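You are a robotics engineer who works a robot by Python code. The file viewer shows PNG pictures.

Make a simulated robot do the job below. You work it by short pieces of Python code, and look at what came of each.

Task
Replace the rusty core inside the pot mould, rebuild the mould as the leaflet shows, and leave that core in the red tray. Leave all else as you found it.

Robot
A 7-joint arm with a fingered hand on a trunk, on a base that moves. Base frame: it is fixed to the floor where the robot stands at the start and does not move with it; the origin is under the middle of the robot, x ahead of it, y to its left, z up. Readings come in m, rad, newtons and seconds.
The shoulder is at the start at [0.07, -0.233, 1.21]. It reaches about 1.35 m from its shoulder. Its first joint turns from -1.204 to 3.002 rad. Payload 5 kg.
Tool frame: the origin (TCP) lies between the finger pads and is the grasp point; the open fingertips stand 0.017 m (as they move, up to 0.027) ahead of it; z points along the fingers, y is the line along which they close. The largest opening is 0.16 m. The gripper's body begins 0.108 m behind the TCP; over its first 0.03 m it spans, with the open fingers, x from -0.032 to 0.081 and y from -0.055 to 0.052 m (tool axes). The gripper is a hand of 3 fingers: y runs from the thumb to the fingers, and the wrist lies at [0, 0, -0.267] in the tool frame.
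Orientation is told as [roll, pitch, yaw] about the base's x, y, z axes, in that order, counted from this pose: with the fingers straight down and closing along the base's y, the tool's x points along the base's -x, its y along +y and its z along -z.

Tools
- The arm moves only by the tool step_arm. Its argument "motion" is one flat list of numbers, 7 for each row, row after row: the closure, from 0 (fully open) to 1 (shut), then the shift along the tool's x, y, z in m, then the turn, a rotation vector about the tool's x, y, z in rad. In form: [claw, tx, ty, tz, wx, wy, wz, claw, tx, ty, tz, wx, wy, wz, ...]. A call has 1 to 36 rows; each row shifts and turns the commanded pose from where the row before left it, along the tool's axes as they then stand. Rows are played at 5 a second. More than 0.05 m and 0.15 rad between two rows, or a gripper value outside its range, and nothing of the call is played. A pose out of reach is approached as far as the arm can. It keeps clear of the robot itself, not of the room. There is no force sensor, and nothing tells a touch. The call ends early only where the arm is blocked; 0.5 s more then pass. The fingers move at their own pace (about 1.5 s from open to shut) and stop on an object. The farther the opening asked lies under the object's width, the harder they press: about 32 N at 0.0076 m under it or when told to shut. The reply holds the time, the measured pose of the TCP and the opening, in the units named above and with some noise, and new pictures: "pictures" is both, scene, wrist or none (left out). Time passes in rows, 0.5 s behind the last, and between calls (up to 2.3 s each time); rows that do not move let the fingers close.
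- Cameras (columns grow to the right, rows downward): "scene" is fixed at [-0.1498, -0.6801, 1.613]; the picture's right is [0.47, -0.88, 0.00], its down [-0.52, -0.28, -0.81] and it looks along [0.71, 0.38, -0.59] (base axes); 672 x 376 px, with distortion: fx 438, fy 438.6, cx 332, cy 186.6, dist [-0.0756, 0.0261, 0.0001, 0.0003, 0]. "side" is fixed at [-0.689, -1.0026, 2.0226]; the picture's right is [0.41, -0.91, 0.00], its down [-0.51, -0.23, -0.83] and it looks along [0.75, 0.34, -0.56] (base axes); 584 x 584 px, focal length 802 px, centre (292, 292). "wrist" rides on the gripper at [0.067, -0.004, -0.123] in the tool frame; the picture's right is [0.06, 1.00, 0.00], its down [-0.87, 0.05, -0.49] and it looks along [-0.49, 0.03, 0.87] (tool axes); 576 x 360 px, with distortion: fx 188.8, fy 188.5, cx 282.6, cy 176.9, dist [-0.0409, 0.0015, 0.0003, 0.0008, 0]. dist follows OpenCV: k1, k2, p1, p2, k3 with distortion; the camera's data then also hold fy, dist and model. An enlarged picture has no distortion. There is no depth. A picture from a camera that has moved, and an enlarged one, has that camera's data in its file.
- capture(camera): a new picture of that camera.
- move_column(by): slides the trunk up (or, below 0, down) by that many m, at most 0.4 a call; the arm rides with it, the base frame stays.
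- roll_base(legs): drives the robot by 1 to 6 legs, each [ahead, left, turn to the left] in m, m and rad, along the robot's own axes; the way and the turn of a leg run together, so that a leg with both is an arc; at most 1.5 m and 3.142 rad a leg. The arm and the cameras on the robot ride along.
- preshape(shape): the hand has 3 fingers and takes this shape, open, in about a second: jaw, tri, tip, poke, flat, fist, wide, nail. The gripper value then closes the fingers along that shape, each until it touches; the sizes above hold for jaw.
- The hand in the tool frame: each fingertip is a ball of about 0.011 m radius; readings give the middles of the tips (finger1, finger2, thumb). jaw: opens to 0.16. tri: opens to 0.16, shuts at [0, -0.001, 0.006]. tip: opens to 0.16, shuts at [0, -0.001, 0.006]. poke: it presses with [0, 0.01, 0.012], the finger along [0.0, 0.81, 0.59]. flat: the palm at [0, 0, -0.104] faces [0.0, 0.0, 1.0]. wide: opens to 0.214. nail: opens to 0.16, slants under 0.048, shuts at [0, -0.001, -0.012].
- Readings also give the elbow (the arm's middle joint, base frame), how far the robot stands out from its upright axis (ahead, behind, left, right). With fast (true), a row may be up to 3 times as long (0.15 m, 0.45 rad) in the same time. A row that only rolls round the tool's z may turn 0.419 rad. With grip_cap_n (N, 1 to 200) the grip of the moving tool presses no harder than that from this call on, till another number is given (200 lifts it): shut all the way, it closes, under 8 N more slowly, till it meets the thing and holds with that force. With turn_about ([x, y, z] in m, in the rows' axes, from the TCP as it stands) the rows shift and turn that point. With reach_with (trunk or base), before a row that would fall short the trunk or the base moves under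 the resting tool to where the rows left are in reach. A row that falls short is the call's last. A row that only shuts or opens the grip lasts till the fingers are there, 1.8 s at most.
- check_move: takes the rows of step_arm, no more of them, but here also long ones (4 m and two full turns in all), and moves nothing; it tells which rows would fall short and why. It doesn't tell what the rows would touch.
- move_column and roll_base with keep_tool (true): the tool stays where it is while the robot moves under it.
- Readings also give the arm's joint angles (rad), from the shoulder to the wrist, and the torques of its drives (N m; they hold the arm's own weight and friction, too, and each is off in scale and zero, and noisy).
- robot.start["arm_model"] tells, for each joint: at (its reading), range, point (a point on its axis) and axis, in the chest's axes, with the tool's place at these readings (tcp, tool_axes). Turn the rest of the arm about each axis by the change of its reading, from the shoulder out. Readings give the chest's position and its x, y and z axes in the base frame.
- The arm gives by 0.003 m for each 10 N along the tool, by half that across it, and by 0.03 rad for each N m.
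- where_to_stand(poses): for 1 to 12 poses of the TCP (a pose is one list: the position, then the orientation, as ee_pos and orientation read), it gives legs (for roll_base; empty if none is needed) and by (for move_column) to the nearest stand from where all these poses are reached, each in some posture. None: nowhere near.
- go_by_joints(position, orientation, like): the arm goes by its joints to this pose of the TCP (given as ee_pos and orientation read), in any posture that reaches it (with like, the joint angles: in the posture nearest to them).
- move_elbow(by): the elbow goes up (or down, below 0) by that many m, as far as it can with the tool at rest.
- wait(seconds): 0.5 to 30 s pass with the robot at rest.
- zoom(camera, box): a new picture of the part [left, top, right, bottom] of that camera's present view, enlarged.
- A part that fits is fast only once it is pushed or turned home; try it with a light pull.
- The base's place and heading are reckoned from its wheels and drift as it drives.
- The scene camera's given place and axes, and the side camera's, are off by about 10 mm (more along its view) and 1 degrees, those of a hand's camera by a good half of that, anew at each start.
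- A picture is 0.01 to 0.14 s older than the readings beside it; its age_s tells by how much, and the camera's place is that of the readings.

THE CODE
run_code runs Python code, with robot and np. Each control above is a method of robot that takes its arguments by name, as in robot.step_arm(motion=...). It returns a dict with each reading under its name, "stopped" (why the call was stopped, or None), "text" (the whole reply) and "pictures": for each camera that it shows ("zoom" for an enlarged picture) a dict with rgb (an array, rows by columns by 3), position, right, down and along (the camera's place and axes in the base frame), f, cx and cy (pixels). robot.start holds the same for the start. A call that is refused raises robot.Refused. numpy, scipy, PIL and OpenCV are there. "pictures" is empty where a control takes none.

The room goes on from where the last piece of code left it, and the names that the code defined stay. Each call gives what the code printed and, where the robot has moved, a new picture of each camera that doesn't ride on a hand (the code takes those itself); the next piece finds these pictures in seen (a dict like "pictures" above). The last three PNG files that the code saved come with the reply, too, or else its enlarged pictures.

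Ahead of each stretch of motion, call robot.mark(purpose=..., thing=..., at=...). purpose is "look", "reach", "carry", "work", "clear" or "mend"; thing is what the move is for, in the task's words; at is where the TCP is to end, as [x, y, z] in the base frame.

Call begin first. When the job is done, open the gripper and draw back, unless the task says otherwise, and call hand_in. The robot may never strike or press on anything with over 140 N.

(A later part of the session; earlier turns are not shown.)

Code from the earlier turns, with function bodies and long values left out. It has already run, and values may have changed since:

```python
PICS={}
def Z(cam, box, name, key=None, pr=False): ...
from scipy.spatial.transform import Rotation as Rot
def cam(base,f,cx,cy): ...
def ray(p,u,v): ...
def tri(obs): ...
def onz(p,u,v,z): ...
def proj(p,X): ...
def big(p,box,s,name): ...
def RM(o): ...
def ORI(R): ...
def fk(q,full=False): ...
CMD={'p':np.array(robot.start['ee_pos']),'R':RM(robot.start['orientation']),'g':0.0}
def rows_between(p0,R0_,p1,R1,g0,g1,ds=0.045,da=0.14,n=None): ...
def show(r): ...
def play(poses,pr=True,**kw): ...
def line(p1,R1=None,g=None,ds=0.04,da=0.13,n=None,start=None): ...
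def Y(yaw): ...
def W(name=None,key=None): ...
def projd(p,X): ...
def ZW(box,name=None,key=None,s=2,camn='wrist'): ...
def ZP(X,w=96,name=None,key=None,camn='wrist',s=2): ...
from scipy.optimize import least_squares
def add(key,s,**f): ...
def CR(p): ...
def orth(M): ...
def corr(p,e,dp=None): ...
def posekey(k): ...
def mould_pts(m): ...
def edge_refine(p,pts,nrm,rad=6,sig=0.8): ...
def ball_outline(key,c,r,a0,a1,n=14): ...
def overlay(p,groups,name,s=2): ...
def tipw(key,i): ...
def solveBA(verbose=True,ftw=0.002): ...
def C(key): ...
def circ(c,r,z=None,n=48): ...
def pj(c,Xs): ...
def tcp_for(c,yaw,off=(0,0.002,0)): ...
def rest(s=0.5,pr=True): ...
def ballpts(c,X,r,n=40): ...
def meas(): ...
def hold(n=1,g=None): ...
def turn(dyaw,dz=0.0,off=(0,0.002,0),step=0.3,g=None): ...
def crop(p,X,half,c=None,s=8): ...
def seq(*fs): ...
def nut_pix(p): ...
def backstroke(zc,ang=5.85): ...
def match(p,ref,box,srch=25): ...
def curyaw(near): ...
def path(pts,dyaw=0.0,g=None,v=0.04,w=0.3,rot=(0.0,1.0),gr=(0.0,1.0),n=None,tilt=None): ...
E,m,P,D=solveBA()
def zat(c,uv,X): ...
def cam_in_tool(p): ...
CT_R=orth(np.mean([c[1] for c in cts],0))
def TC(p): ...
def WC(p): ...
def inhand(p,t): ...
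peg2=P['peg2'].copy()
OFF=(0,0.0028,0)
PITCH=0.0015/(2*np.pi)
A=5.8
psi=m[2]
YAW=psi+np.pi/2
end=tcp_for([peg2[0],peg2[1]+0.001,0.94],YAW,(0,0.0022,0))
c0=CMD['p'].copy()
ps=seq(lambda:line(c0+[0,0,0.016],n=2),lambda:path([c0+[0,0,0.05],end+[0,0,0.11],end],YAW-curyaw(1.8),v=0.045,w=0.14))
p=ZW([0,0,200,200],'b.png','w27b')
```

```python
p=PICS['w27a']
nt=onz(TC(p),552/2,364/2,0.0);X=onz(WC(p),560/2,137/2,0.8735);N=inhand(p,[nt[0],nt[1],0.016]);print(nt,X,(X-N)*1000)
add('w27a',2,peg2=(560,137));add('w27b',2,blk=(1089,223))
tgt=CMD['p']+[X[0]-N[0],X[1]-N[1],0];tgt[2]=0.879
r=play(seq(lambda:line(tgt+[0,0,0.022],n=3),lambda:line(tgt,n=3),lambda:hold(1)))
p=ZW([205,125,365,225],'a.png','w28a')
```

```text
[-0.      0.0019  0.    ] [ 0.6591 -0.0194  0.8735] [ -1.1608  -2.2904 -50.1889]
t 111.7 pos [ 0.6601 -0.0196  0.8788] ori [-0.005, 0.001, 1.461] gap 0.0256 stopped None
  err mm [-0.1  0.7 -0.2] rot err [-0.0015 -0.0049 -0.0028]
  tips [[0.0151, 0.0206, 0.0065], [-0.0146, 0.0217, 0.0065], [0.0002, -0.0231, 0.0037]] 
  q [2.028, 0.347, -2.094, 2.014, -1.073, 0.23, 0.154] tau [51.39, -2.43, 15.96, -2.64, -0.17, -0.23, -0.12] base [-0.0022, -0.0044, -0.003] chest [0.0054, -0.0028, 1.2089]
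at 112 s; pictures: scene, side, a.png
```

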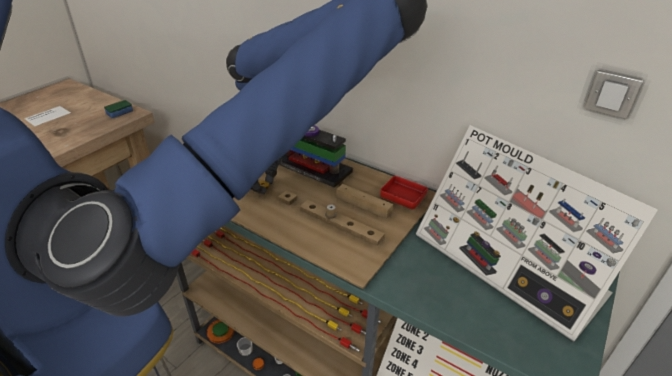

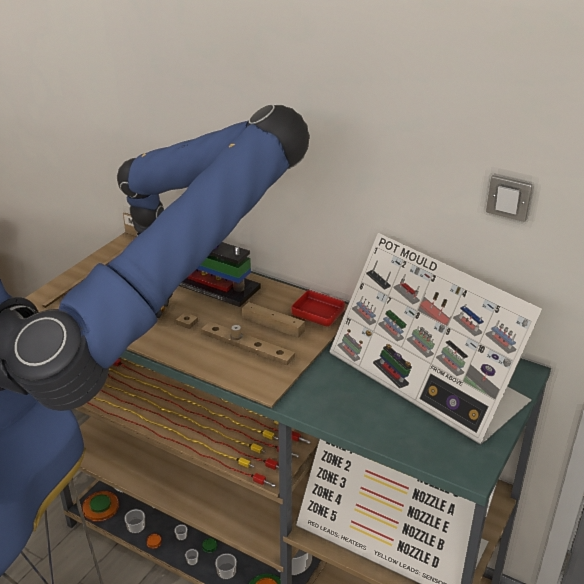

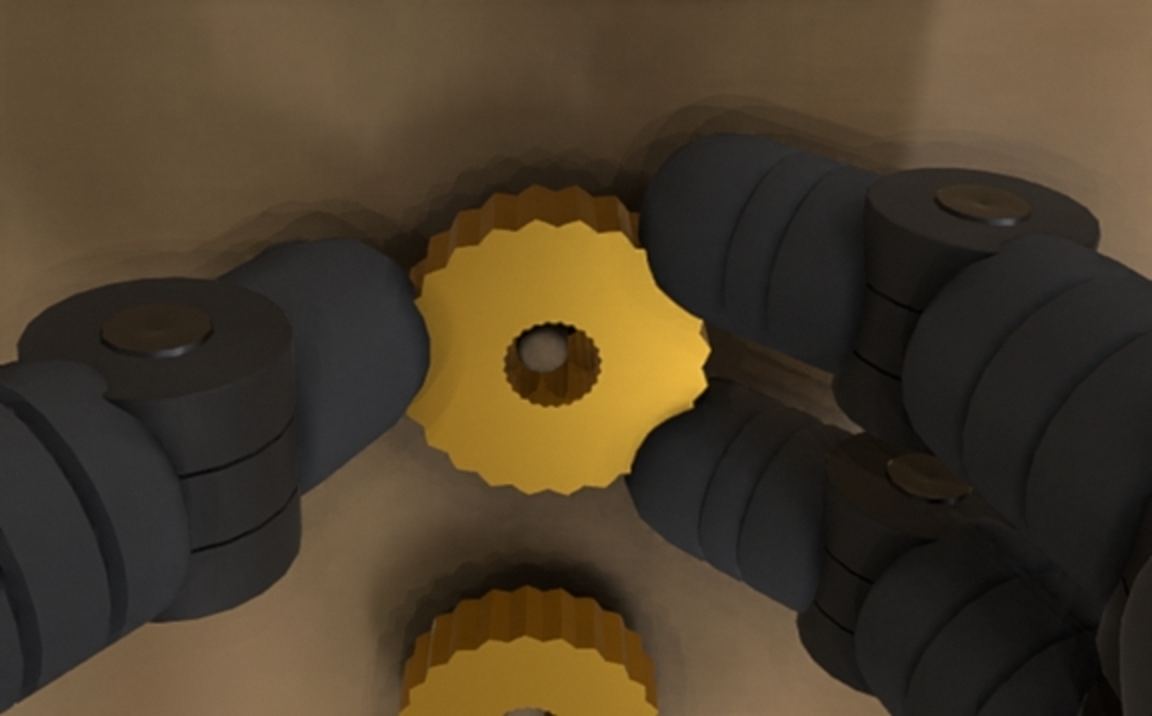

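```python
robot.mark(purpose='clear',thing='right nut on its parking peg',at=[float(x) for x in CMD['p']+[0,0,0.02]])
r=play(hold(1,0.70),pr=False)
p=ZW([205,125,365,225],'a.png','w29a')
cen=np.array([m[0],m[1],0.]);end=np.array([cen[0],cen[1],1.025]);c0=CMD['p'].copy()
robot.mark(purpose='reach',thing='top plate of the pot mould',at=[float(end[0]),float(end[1]),0.9835])
ps=seq(lambda:line(c0+[0,0,0.02],n=2),lambda:path([c0+[0,0,0.12],[0.73,-0.05,1.07],end+[0,0,0.04],end],0,g=0.5,v=0.048))
r=play(ps+[ps[-1]]*3)
p=ZW([205,125,365,225],'b.png','w30a')
p=ZW([170,20,400,290],'c.png','w30b')
```

```text
t 115.8 pos [ 0.8254 -0.0822  1.0253] ori [-0.005, 0.0, 1.461] gap 0.0794 stopped None
  err mm [ 2.2 -0.3  0.3] rot err [-0.0005 -0.005  -0.0028]
  tips [[0.0152, 0.0507, 0.0065], [-0.015, 0.0502, 0.0066], [-0.0001, -0.0518, 0.0052]] 
  q [2.168, 0.342, -2.155, 1.621, -1.18, 0.529, -0.239] tau [53.8, -2.61, 15.6, -7.97, -0.01, -0.41, -0.17] base [-0.0022, -0.0044, -0.003] chest [0.0047, -0.0032, 1.2095]
at 116 s; pictures: scene, side, a.png, b.png, c.png
```

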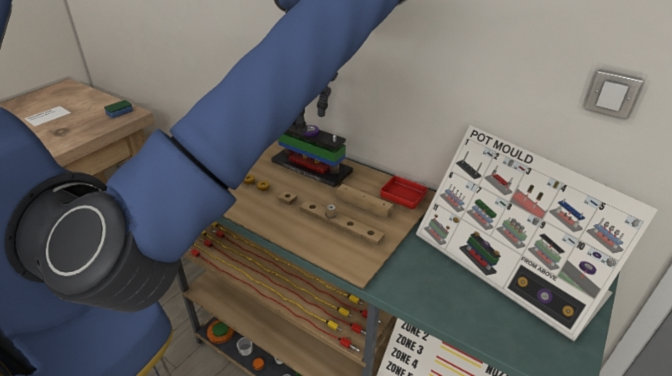

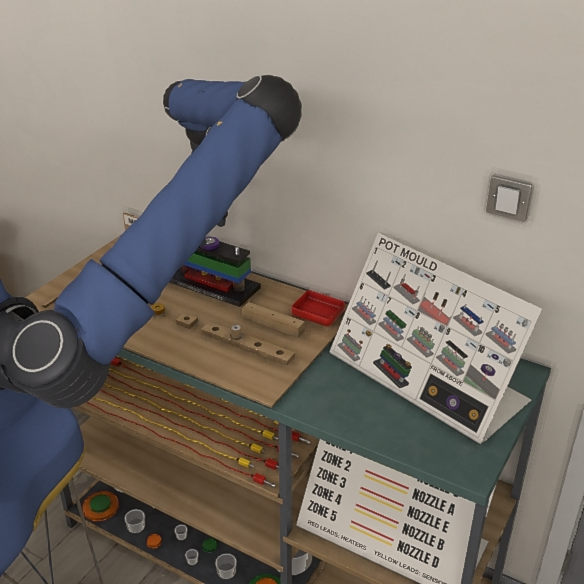

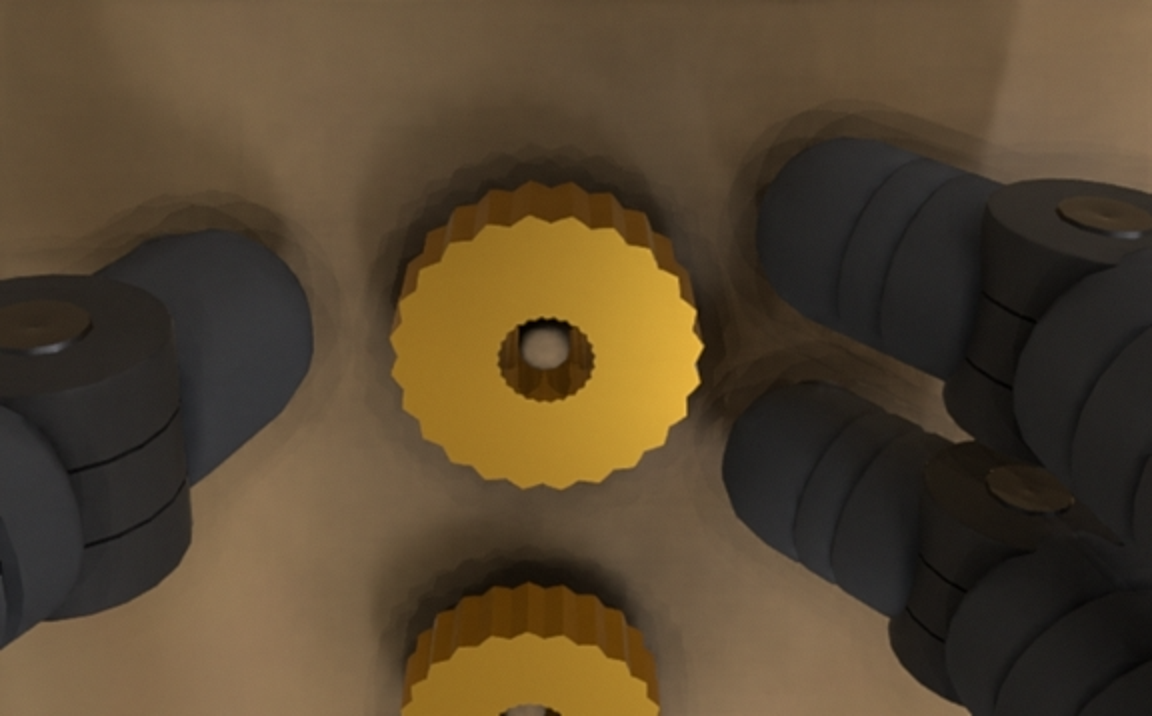

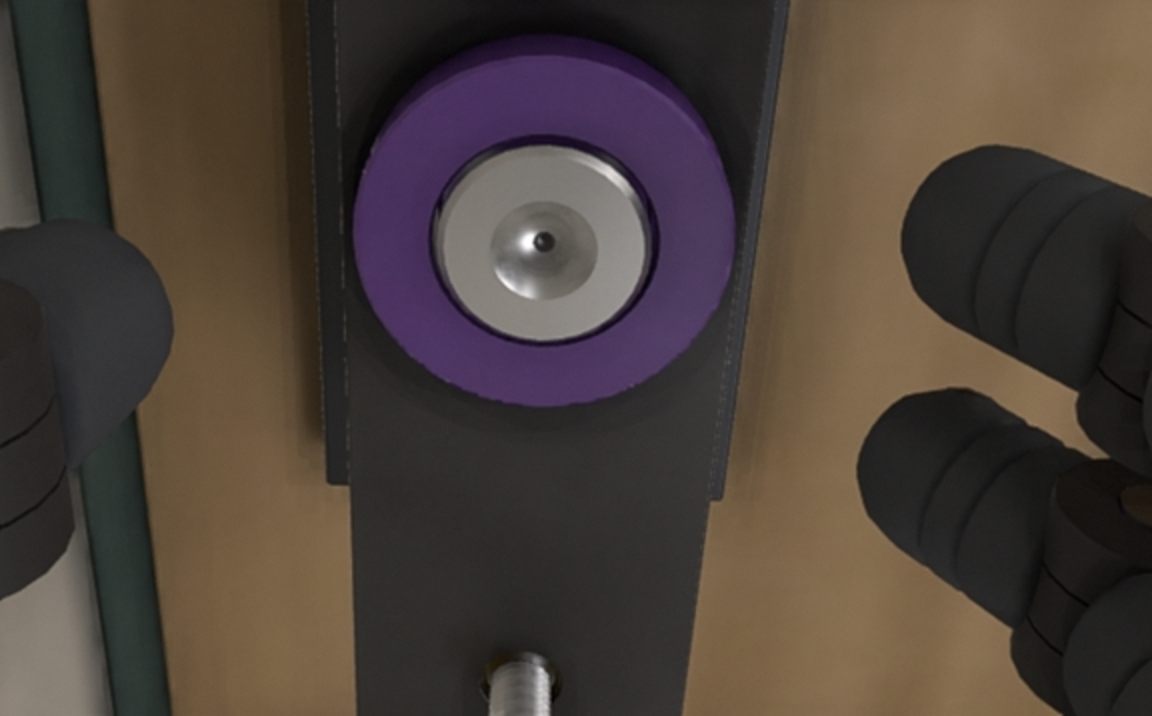

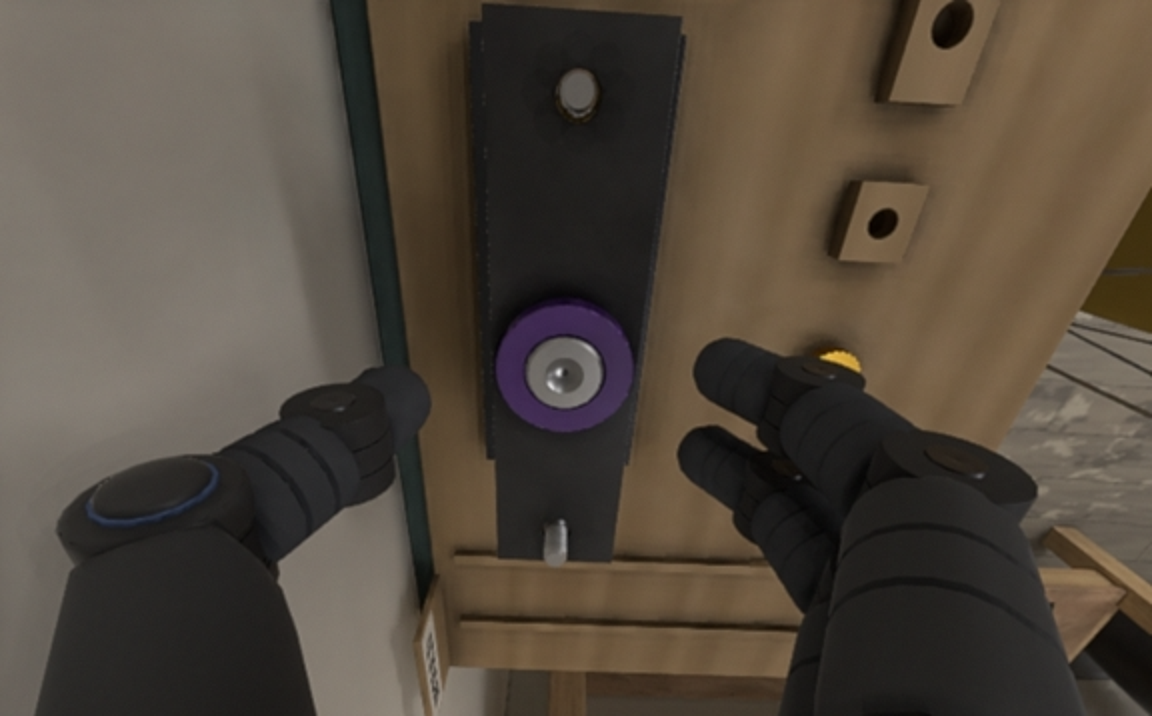

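```python
p=ZW([225,10,355,90],'a.png','w30c')
p=ZW([230,200,326,260],'b.png','w30d')
```

```text
at 116 s; pictures: a.png, b.png
```

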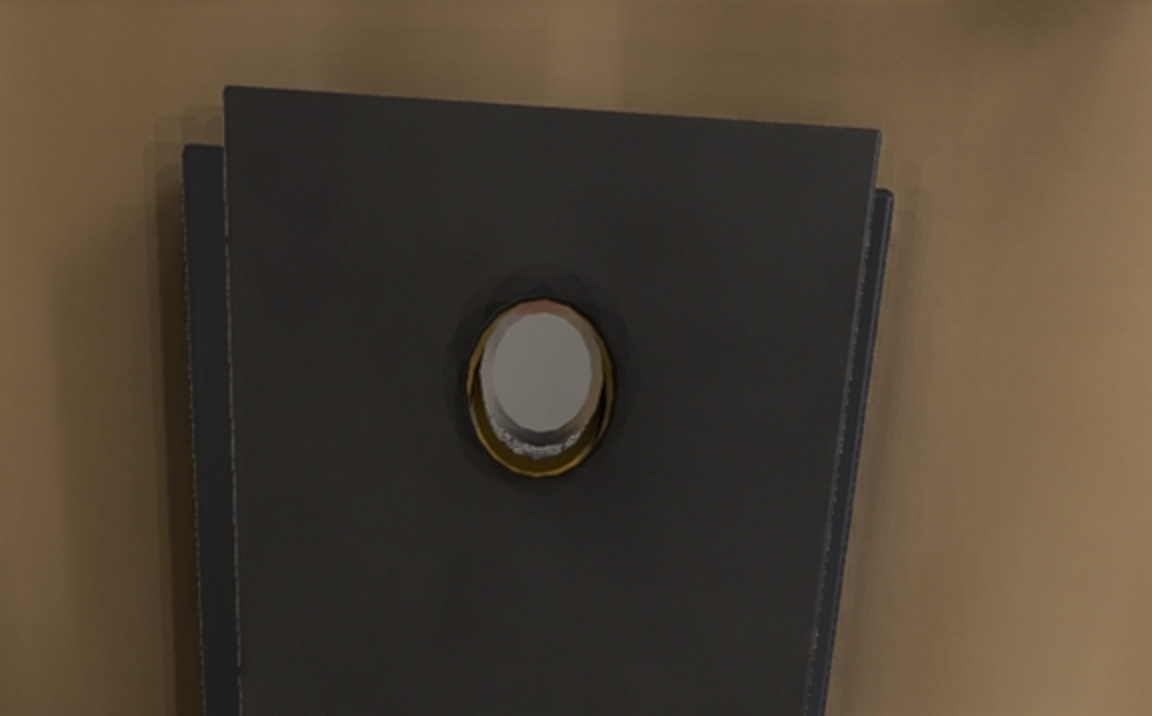

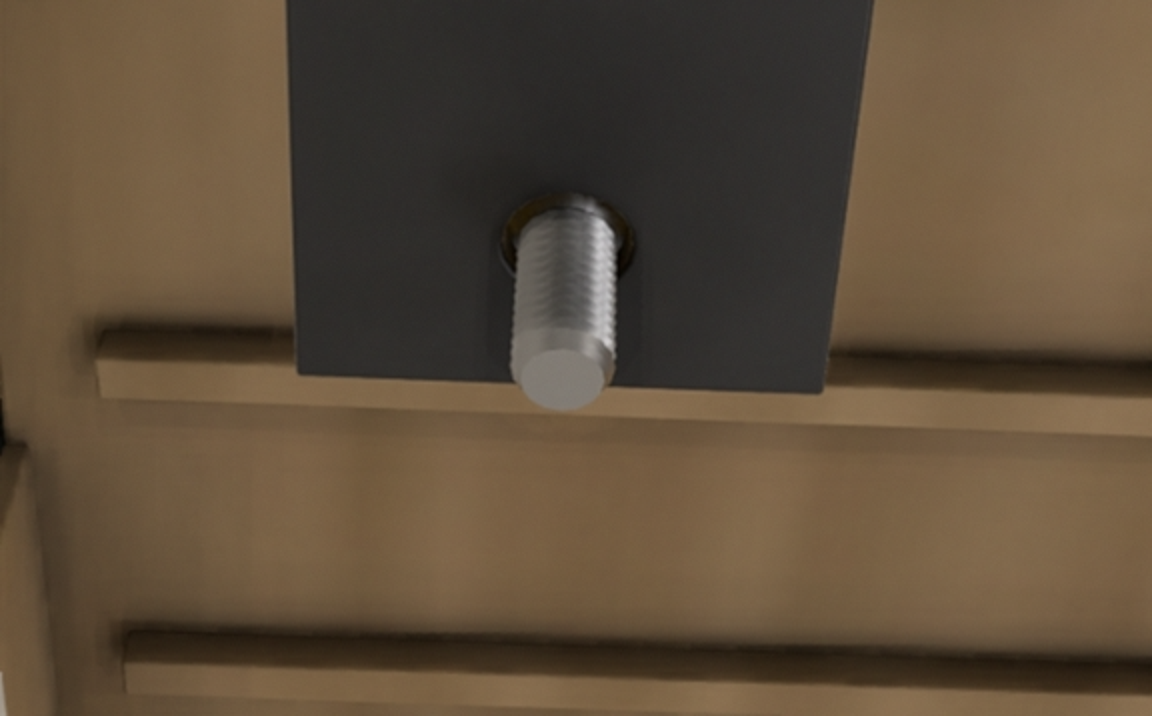

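```python
add('w30c',2,tp_br=(225,86),tp_fr=(881,130),studR=(542,372),b_br=(183,145))
add('w30d',2,tp_bl=(298,375),tp_fl=(823,393),studL=(563,380),r1f=(98,381),r2f=(124,678))
add('w30a',2,bush=(544,251),b_bl=(327,484),b_fl=(723,499))
E,m,P,D=solveBA()
cts=[cam_in_tool(PICS[k]) for k in('w1a','w2a','w4a','w5a','w8a','w10a','w12a','w21a','w24a','w27a','w30a')]
print([np.round(c[0]*1000,1) for c in cts])
print(np.round(Rot.from_matrix([CT_R.T@c[1] for c in cts]).as_rotvec()*1000,1))
```

```text
rms 0.633391423372774 [('w0b', 'b_fr', array([-2.4, -1.6])), ('sdM', 'g_fr', array([-3.1,  0.2])), ('scL', 'r1n', array([-2.3,  0.4])), ('w30d', 'studL', array([ 0.3, -2.1]))]
E {'wrist': array([ 0.0023, -0.001 , -0.0054,  0.0015,  0.0035,  0.0101]), 'scene': array([-0.0118, -0.0002,  0.0181,  0.0056,  0.0051, -0.0075]), 'side': array([-0.0098, -0.0006,  0.0072,  0.0021,  0.0033,  0.0036])} sd [0.0003 0.0007 0.0014 0.001  0.0013 0.0017] dr -0.0005352696948117658
mould [ 0.8234 -0.0815 -0.1065  0.0846  1.      0.9941  0.1043  0.0276  0.9822
  0.1043  0.0274  0.9602  0.1187  0.049   0.876 ] 
sd [0.0003 0.0003 0.0019 0.0002 0.0016 0.0016 0.0002 0.0001 0.0016 0.0002
 0.0001 0.0016 0.0002 0.0001 0.0016]
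studs [0.8323 0.0026 1.    ] [ 0.8144 -0.1656  1.    ]
blk [ 0.6499 -0.1076  0.8747] [0.0005 0.0004 0.0016]
core [ 0.6344 -0.2514  0.9006] [0.0007 0.0007 0.0016]
hole1 [ 0.6407 -0.1918  0.8745] [0.0006 0.0006 0.0016]
hole3 [ 0.6277 -0.3108  0.8746] [0.0007 0.0007 0.0016]
hole4 [ 0.621  -0.3705  0.8746] [0.001  0.0009 0.0017]
peg1 [0.6655 0.0356 0.8739] [0.0004 0.0004 0.0016]
peg2 [ 0.6595 -0.0185  0.8741] [0.0004 0.0004 0.0016]
pin1 [ 0.736  -0.2422  0.8908] [0.0006 0.0006 0.0016]
pin2 [ 0.7291 -0.3018  0.8907] [0.0006 0.0007 0.0016]
pin3 [ 0.7227 -0.3612  0.8908] [0.0007 0.0008 0.0017]
r1f [0.9263 0.1332 0.8684] [0.0007 0.0006 0.0018]
r1n [0.5508 0.1739 0.8687] [0.0006 0.0007 0.0019]
r2f [0.9353 0.2129 0.8679] [0.0008 0.001  0.0018]
r2n [0.5592 0.2529 0.8676] [0.0007 0.0007 0.0022]
{'w0': array([-0.0001, -0.0004,  0.0001,  0.0005,  0.0001, -0.0009]), 'w1': array([ 0.0001,  0.0002,  0.    , -0.0008, -0.0001,  0.0004]), 'w10': array([-0.    ,  0.0005,  0.0001,  0.0004, -0.    , -0.0003]), 'w12': array([ 0.0001,  0.0002, -0.0003,  0.0003, -0.0003, -0.0003]), 'w2': array([ 0.0006, -0.0005,  0.0002,  0.0004,  0.0008,  0.0005]), 'w21': array([-0.0001, -0.0001,  0.0013, -0.0002, -0.0003, -0.0003]), 'w24': array([ 0.0003,  0.0001, -0.0001, -0.0003,  0.0004,  0.0001]), 'w27': array([-0.0008,  0.0002, -0.0002,  0.0002,  0.0006, -0.    ]), 'w30': array([-0.0001, -0.0006, -0.001 , -0.0007,  0.0029,  0.0005]), 'w4': array([ 0.0002,  0.0001,  0.0008, -0.0011, -0.0002,  0.001 ]), 'w5': array([-0.0001, -0.0005, -0.0002, -0.0003,  0.0001,  0.    ]), 'w8': array([-0.0001,  0.0005, -0.0002,  0.0005,  0.0002, -0.0002])}
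[array([  69.8,   -2. , -127. ]), array([  70.1,   -0.6, -126.5]), array([  70.8,   -1.1, -126.5]), array([  70.6,   -2.1, -127.6]), array([  69.6,   -3.2, -128.2]), array([  69.6,   -1.3, -125.4]), array([  70.6,   -0.8, -128.8]), array([  70.4,   -4.4, -126. ]), array([  71.2,   -2.1, -127.6]), array([  69.1,   -3.2, -128. ]), array([  69.9,   -1. , -127.4])]
[[-0.1  0.5  0.5]
 [-0.7  0.8 -0.1]
 [ 0.8  1.2  0.6]
 [ 0.3  2.4  1. ]
 [-0.6  0.3  0.4]
 [-0.9  2.3 -0.8]
 [-0.  -0.8 -3.8]
 [-0.7  2.2  1.1]
 [-1.7  0.2  0.8]
 [ 1.2  0.2 -0.6]
 [-2.7 -0.9 -1.7]]
at 116 s; pictures: none, as the robot has not moved
```

```python
CT_p=np.mean([c[0] for c in cts],0);CT_R=orth(np.mean([c[1] for c in cts],0))
mm=m.copy();mm[:3]=0;MP=mould_pts(mm)   # mould frame: X to the wall, Y left, Z = height
def pnp(obs,model,Rw0=None,tw0=None,tiltsig=0.01,pr=True):
    """obs: (key,name,(u,v) in 2x px). returns R,t with X_tool=R@X_model+t"""
    s=PICS[obs[0][0]]['cmd'];Rt=s['R']
    Rw0=Rot.from_rotvec([0,0,m[2]]).as_matrix() if Rw0 is None else Rw0;tw0=np.array([m[0],m[1],0]) if tw0 is None else np.array(tw0)
    c0=np.mean([model[n] for _,n,_ in obs],0)
    def pose(x):
        R=Rt.T@Rot.from_rotvec(x[3:]).as_matrix()@Rw0;return R,Rt.T@(tw0+Rw0@c0+x[:3]-s['p'])-R@c0
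    def res(x):
        R,t=pose(x);return np.r_[np.ravel([proj(TC(PICS[k]),R@model[n]+t)*2-np.array(uv) for k,n,uv in obs])/1.2,x[3:5]/tiltsig,x[:3]/0.05,x[5]/0.3]
    so=least_squares(res,np.zeros(6),x_scale=0.01);R,t=pose(so.x)
    if pr:print('pnp: offset from prior (as seen from the command) mm',np.round(so.x[:3]*1000,2),'rot mrad',np.round(so.x[3:]*1000,1),'res px',np.round(so.fun[:2*len(obs)]*1.2,1))
    return R,t
ob=[('w30c','tp_br',(225,86)),('w30c','tp_fr',(881,130)),('w30c','studR',(542,372)),('w30d','tp_bl',(298,375)),('w30d','tp_fl',(823,393)),('w30d','studL',(563,380)),('w30a','bush',(544,251))]
R_,t_=pnp(ob,MP)
print('plate centre in tool',R_@np.array([0,0,m[8]])+t_,'\n',R_)
```

```text
pnp: offset from prior (as seen from the command) mm [-1.18  0.45  0.57] rot mrad [-3.4  7.2  1.9] res px [-1.6  0.3  0.2  0.6  1.3 -1.2  1.   0.7 -1.4  2.3  0.5 -3.5 -0.2  1.7]
plate centre in tool [-0.0007  0.0011  0.0422] 
 [[-0.0024 -1.     -0.0042]
 [-1.      0.0024 -0.0067]
 [ 0.0068  0.0041 -1.    ]]
at 116 s; pictures: none, as the robot has not moved
```

```python
tgt=CMD['p']+CMD['R']@np.array([-0.0005,0.0008,0.0407])
r=play(seq(lambda:line(tgt+[0,0,0.008],g=0.55,n=2),lambda:line(tgt,n=2),lambda:hold(1)),pr=False)
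p=ZW([205,125,365,225],'a.png','w31a')
r=play(hold(1,1.0),grip_cap_n=30)
p=ZW([205,125,365,225],'b.png','w32a')
p=ZW([275,100,345,150],'c.png','sc32',camn='scene')
```

```text
t 118.9 pos [ 0.8236 -0.0819  0.9838] ori [-0.003, 0.001, 1.461] gap 0.0514 stopped None
  err mm [ 1.2 -0.6 -0.5] rot err [-0.0013 -0.0029 -0.0028]
  tips [[0.0149, 0.0366, 0.0056], [-0.0155, 0.0364, 0.0057], [-0.0005, -0.036, 0.0045]] 
  q [2.126, 0.342, -2.168, 1.639, -1.143, 0.483, -0.216] tau [55.68, -3.82, 16.01, -7.45, -0.25, -0.29, -0.12] base [-0.0022, -0.0044, -0.003] chest [0.0061, -0.003, 1.2088]
at 119 s; pictures: scene, side, a.png, b.png, c.png
```

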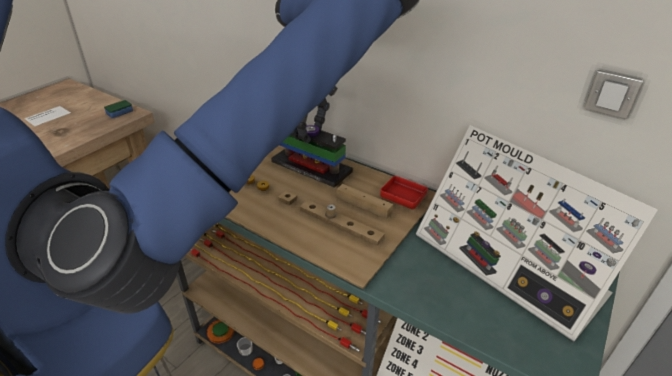

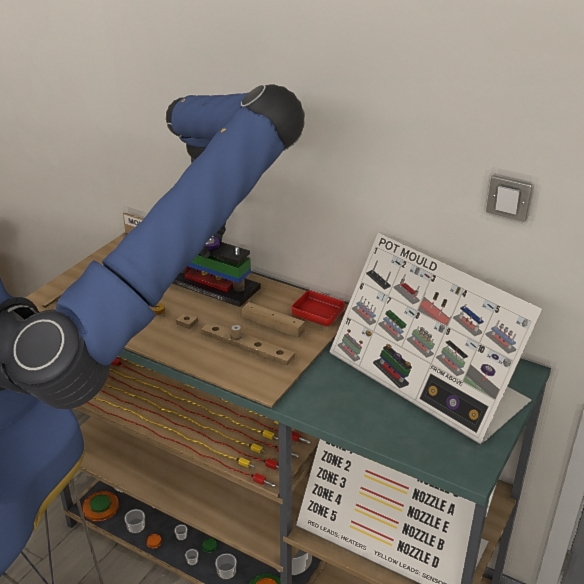

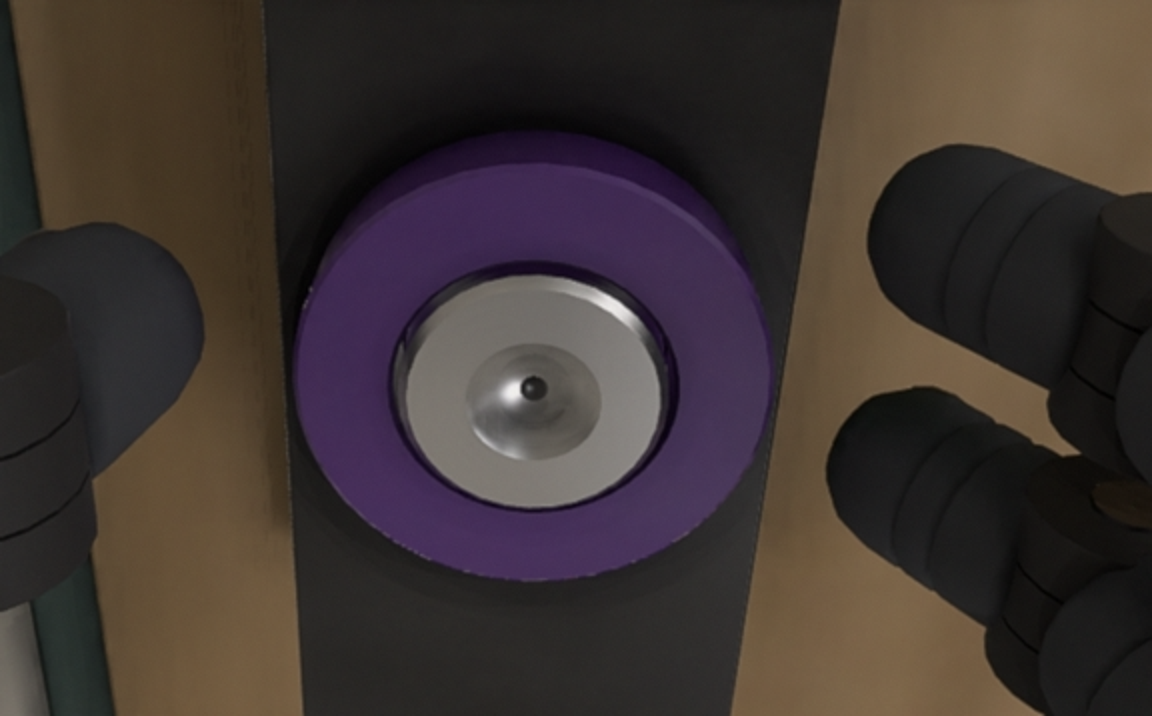

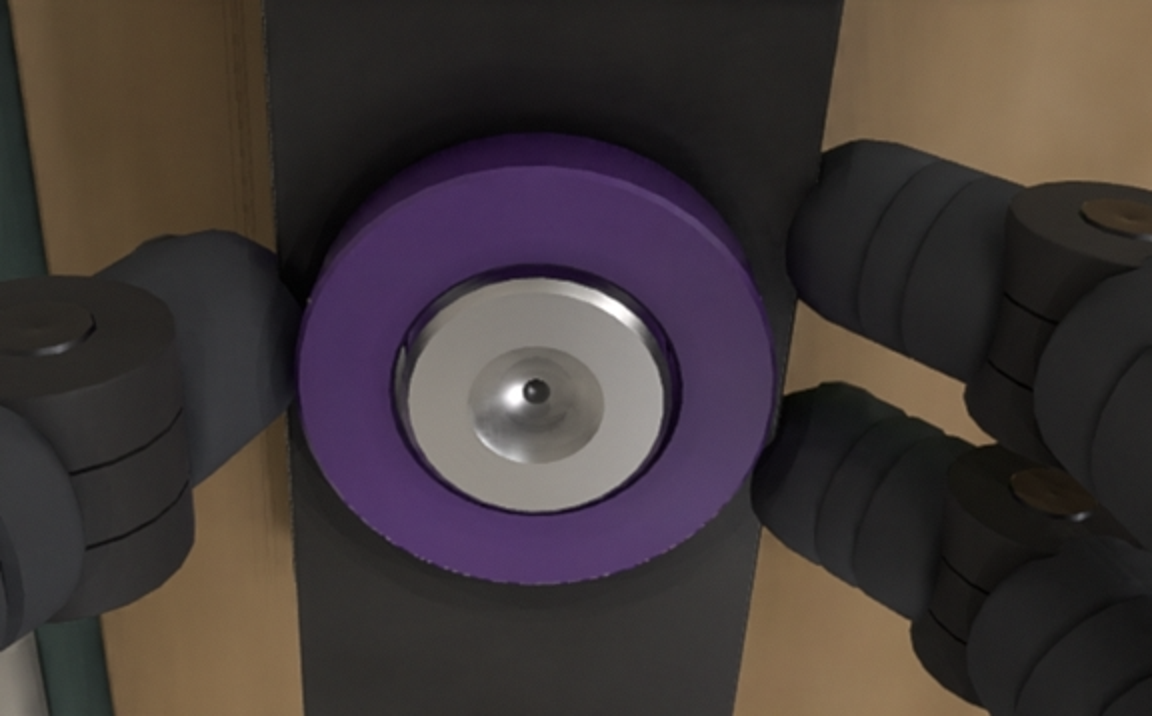

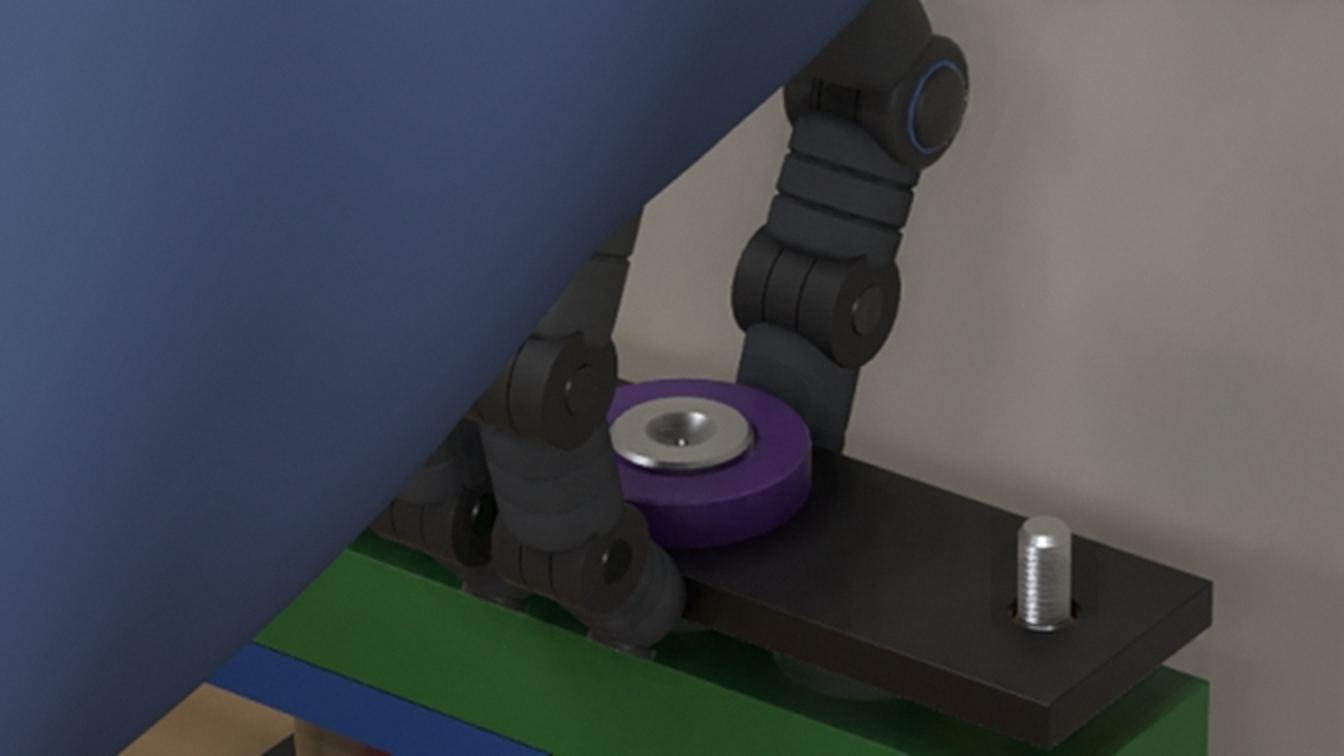

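```python
ENDR=[205,0,375,90];ENDL=[225,215,335,285]
ZW(ENDR,None,'w32c');ZW(ENDL,None,'w32d')
TOPGRIP=dict(CMD)
robot.mark(purpose='carry',thing='top plate with ring to the rails',at=[0.69,0.1986,0.880])
r=play(seq(lambda:line(CMD['p']+[0,0,0.004],n=1),lambda:line(CMD['p']+[0,0,0.012],n=2)))
p=ZW(ENDR,'a.png','w33c');p=ZW(ENDL,'b.png','w33d')
p=ZW([275,100,345,150],'c.png','sc33',camn='scene')
```

```text
t 119.9 pos [ 0.8218 -0.0808  1.0005] ori [-0.005, 0.0, 1.461] gap 0.0511 stopped None
  err mm [-0.6  0.5  0.2] rot err [-0.0005 -0.005  -0.0028]
  tips [[0.0149, 0.0366, 0.0056], [-0.0155, 0.0364, 0.0057], [-0.0005, -0.036, 0.0045]] 
  q [2.143, 0.342, -2.159, 1.635, -1.159, 0.501, -0.222] tau [56.63, -3.57, 16.77, -7.59, -0.34, -0.23, -0.18] base [-0.0022, -0.0044, -0.003] chest [0.0063, -0.003, 1.2088]
at 120 s; pictures: scene, side, a.png, b.png, c.png
```

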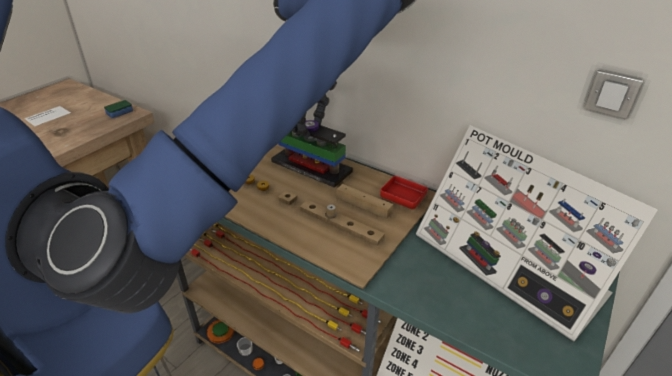

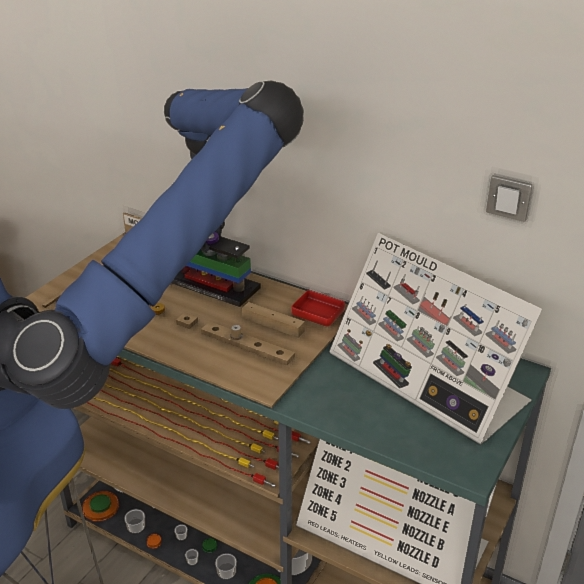

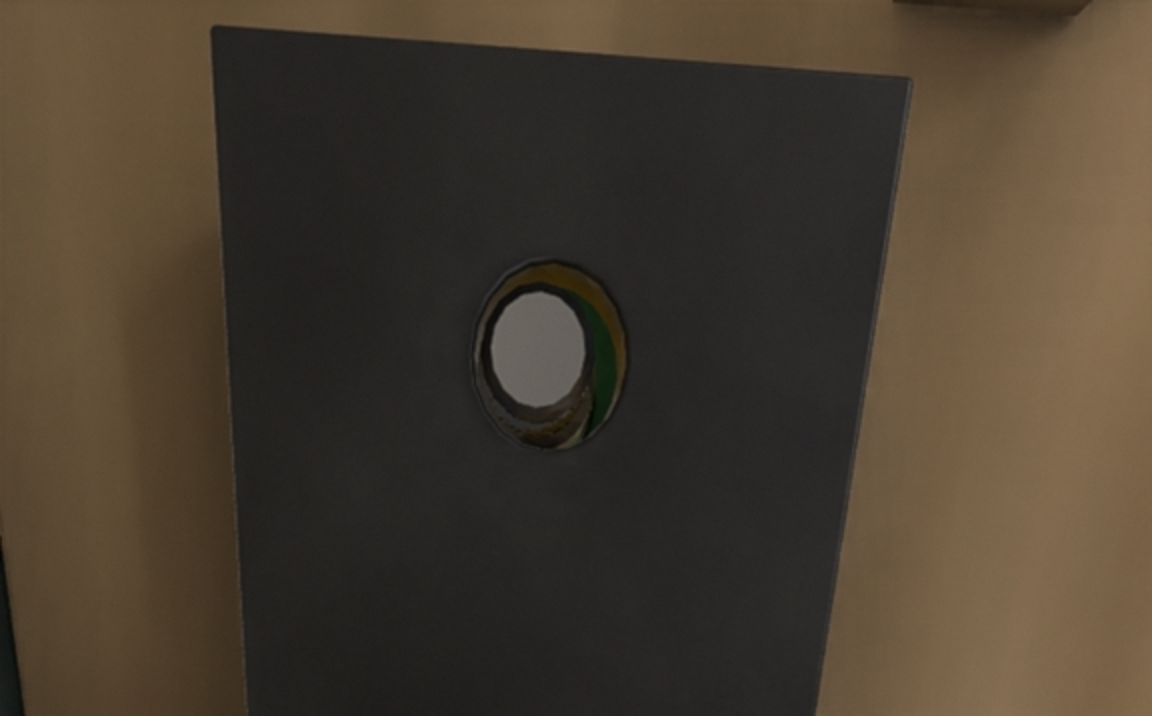

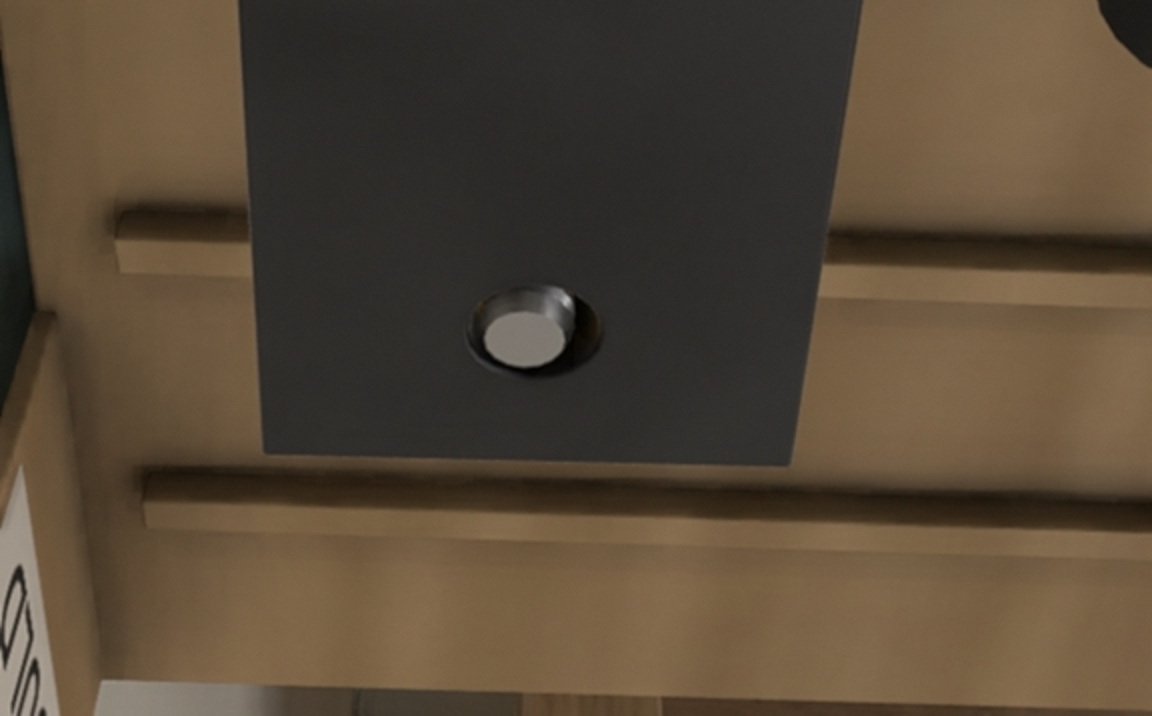

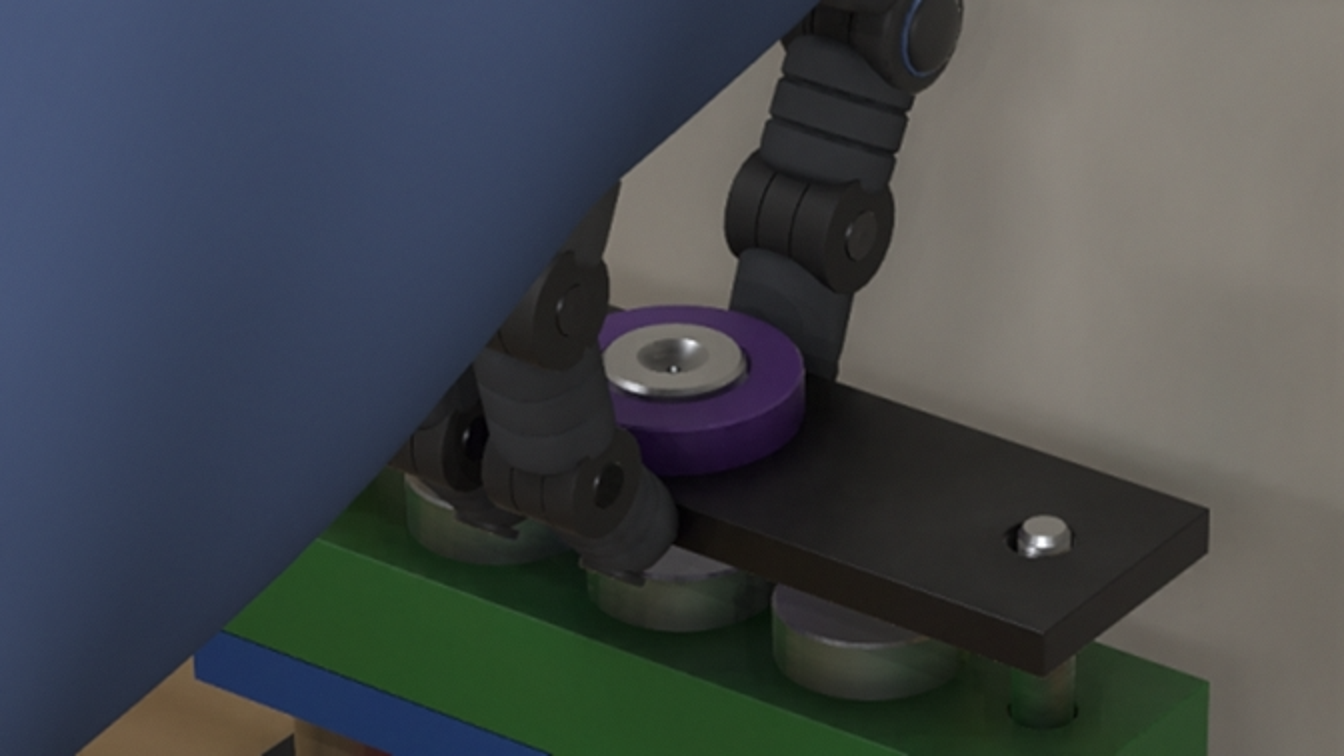

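```python
def rail_y(x):
    a=(P['r1n']+P['r2n'])/2;b=(P['r1f']+P['r2f'])/2;return a[1]+(b[1]-a[1])*(x-a[0])/(b[0]-a[0])
TOPSLOT=np.array([0.69,rail_y(0.69),0.8792]);c0=CMD['p'].copy()
ps=seq(lambda:line(c0+[0,0,0.02],n=2),lambda:path([c0+[0,0,0.055],[0.75,0.07,1.06],TOPSLOT+[0,0,0.12],TOPSLOT+[0,0,0.012]],v=0.042))
r=play(ps+[ps[-1]])
p=ZW([160,0,420,300],'a.png','w34b')
```

```text
t 123.6 pos [0.6904 0.1997 0.8926] ori [-0.001, -0.001, 1.46] gap 0.0508 stopped None
  err mm [0.4 0.8 1.4] rot err [ 0.0009 -0.0011 -0.0038]
  tips [[0.0149, 0.0366, 0.0056], [-0.0155, 0.0364, 0.0057], [-0.0005, -0.036, 0.0045]] 
  q [1.979, -0.016, -1.998, 1.674, -1.103, 0.356, 0.225] tau [55.81, 4.99, 18.54, -5.34, -0.13, -0.31, -0.25] base [-0.0022, -0.0044, -0.003] chest [0.0067, -0.0017, 1.2098]
at 124 s; pictures: scene, side, a.png
```

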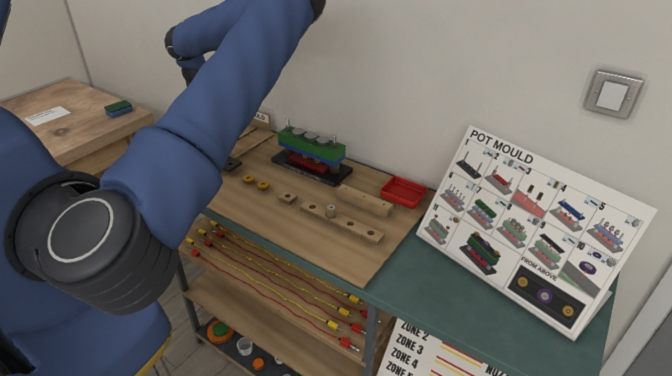

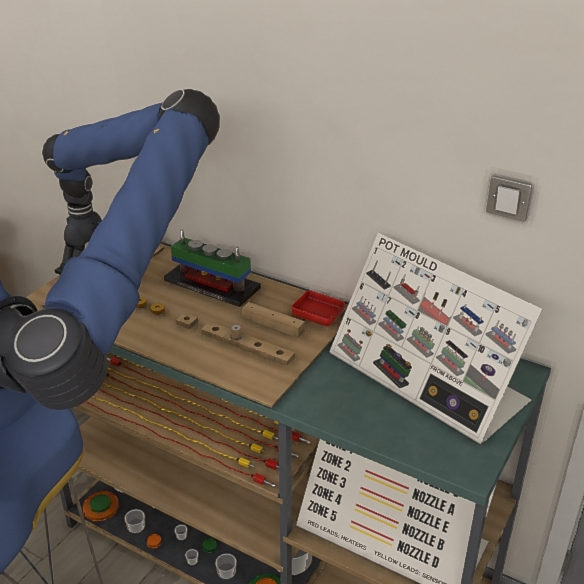

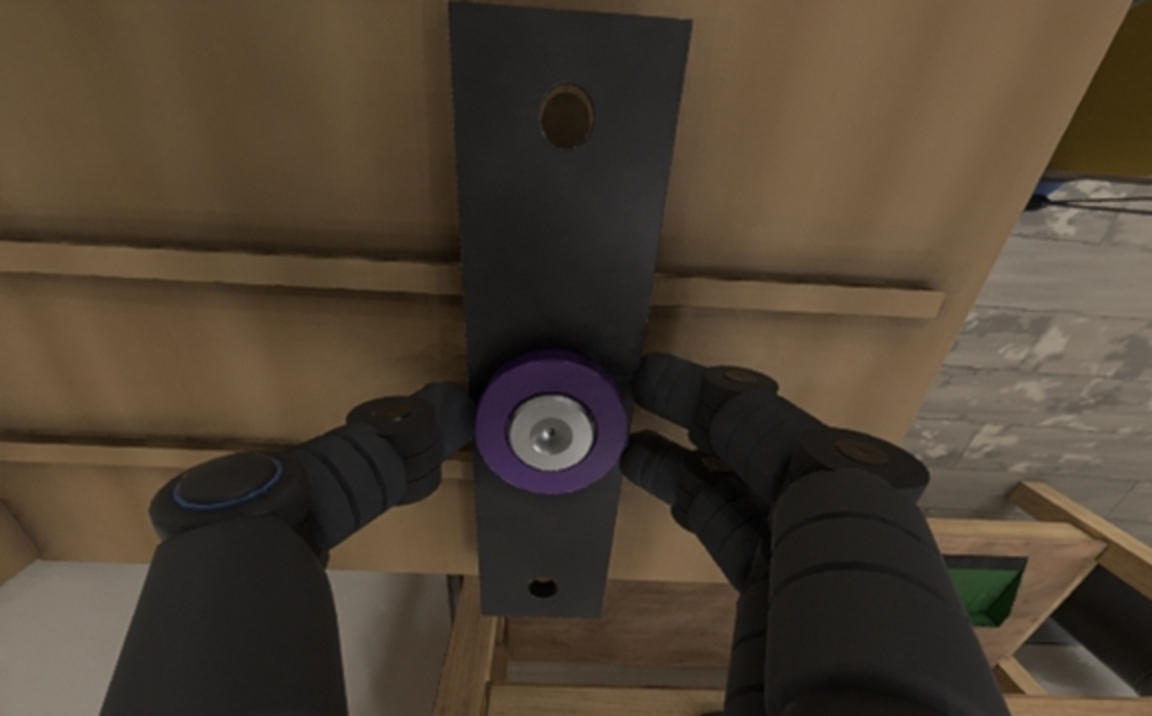

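```python
ZW([262,105,362,192],'c.png','sc34',camn='scene')
r=play(seq(lambda:line(TOPSLOT+[0,0,0.003],n=1),lambda:line(TOPSLOT-[0,0,0.0005],n=2),lambda:hold(1)))
ZW([205,125,365,225],None,'w35a');ZW(ENDR,None,'w35c');ZW(ENDL,None,'w35d')
robot.mark(purpose='clear',thing='top plate on the rails',at=[float(x) for x in TOPSLOT+[0,0,0.03]])
r=play(hold(1,0.53),pr=False)
ZW([205,125,365,225],'a.png','w36a');ZW(ENDR,None,'w36c');ZW(ENDL,None,'w36d')
print(match(PICS['w36c'],PICS['w35c'],(225,120,325,235)),match(PICS['w36d'],PICS['w35d'],(220,130,310,200)),match(PICS['w35c'],PICS['w33c'],(80,5,140,60)))
TOPPUT=dict(CMD)
end=np.array([m[0]-0.0005,m[1],1.0]);c0=CMD['p'].copy()
robot.mark(purpose='reach',thing='green cavity plate',at=[float(end[0]),float(end[1]),0.953])
ps=seq(lambda:line(c0+[0,0,0.025],n=2),lambda:path([c0+[0,0,0.12],[0.75,0.06,1.07],end+[0,0,0.07],end],g=0.48,v=0.048))
r=play(ps+[ps[-1]]*2)
p=ZW([170,0,400,290],'b.png','w37b')
```

```text
t 124.6 pos [0.6919 0.199  0.8805] ori [-0.001, -0.001, 1.46] gap 0.0508 stopped None
  err mm [1.9 0.1 1.8] rot err [ 0.0009 -0.0011 -0.0038]
  tips [[0.0149, 0.0366, 0.0056], [-0.0155, 0.0364, 0.0057], [-0.0005, -0.036, 0.0045]] 
  q [1.962, -0.017, -2.005, 1.669, -1.096, 0.34, 0.223] tau [55.42, 4.41, 17.23, -5.58, -0.25, -0.62, -0.12] base [-0.0022, -0.0044, -0.003] chest [0.0067, -0.0018, 1.2099]
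(array([-0.6094,  3.5663]), 0.9833515882492065) (array([-0.0247,  0.7721]), 0.9974798560142517) (array([-1.0469, -0.8459]), 0.917704701423645)
t 129.2 pos [ 0.8216 -0.0825  0.9998] ori [-0.002, -0.001, 1.459] gap 0.0812 stopped None
  err mm [-1.3 -1.  -0.2] rot err [ 0.0008 -0.0021 -0.0048]
  tips [[0.0151, 0.0509, 0.0061], [-0.0146, 0.0506, 0.0059], [-0.0008, -0.0531, 0.005]] 
  q [2.142, 0.344, -2.162, 1.634, -1.159, 0.501, -0.225] tau [54.45, -3.26, 15.16, -6.44, -0.03, -0.4, -0.03] base [-0.0022, -0.0044, -0.003] chest [0.0057, -0.0031, 1.2084]
at 129 s; pictures: scene, side, c.png, a.png, b.png
```

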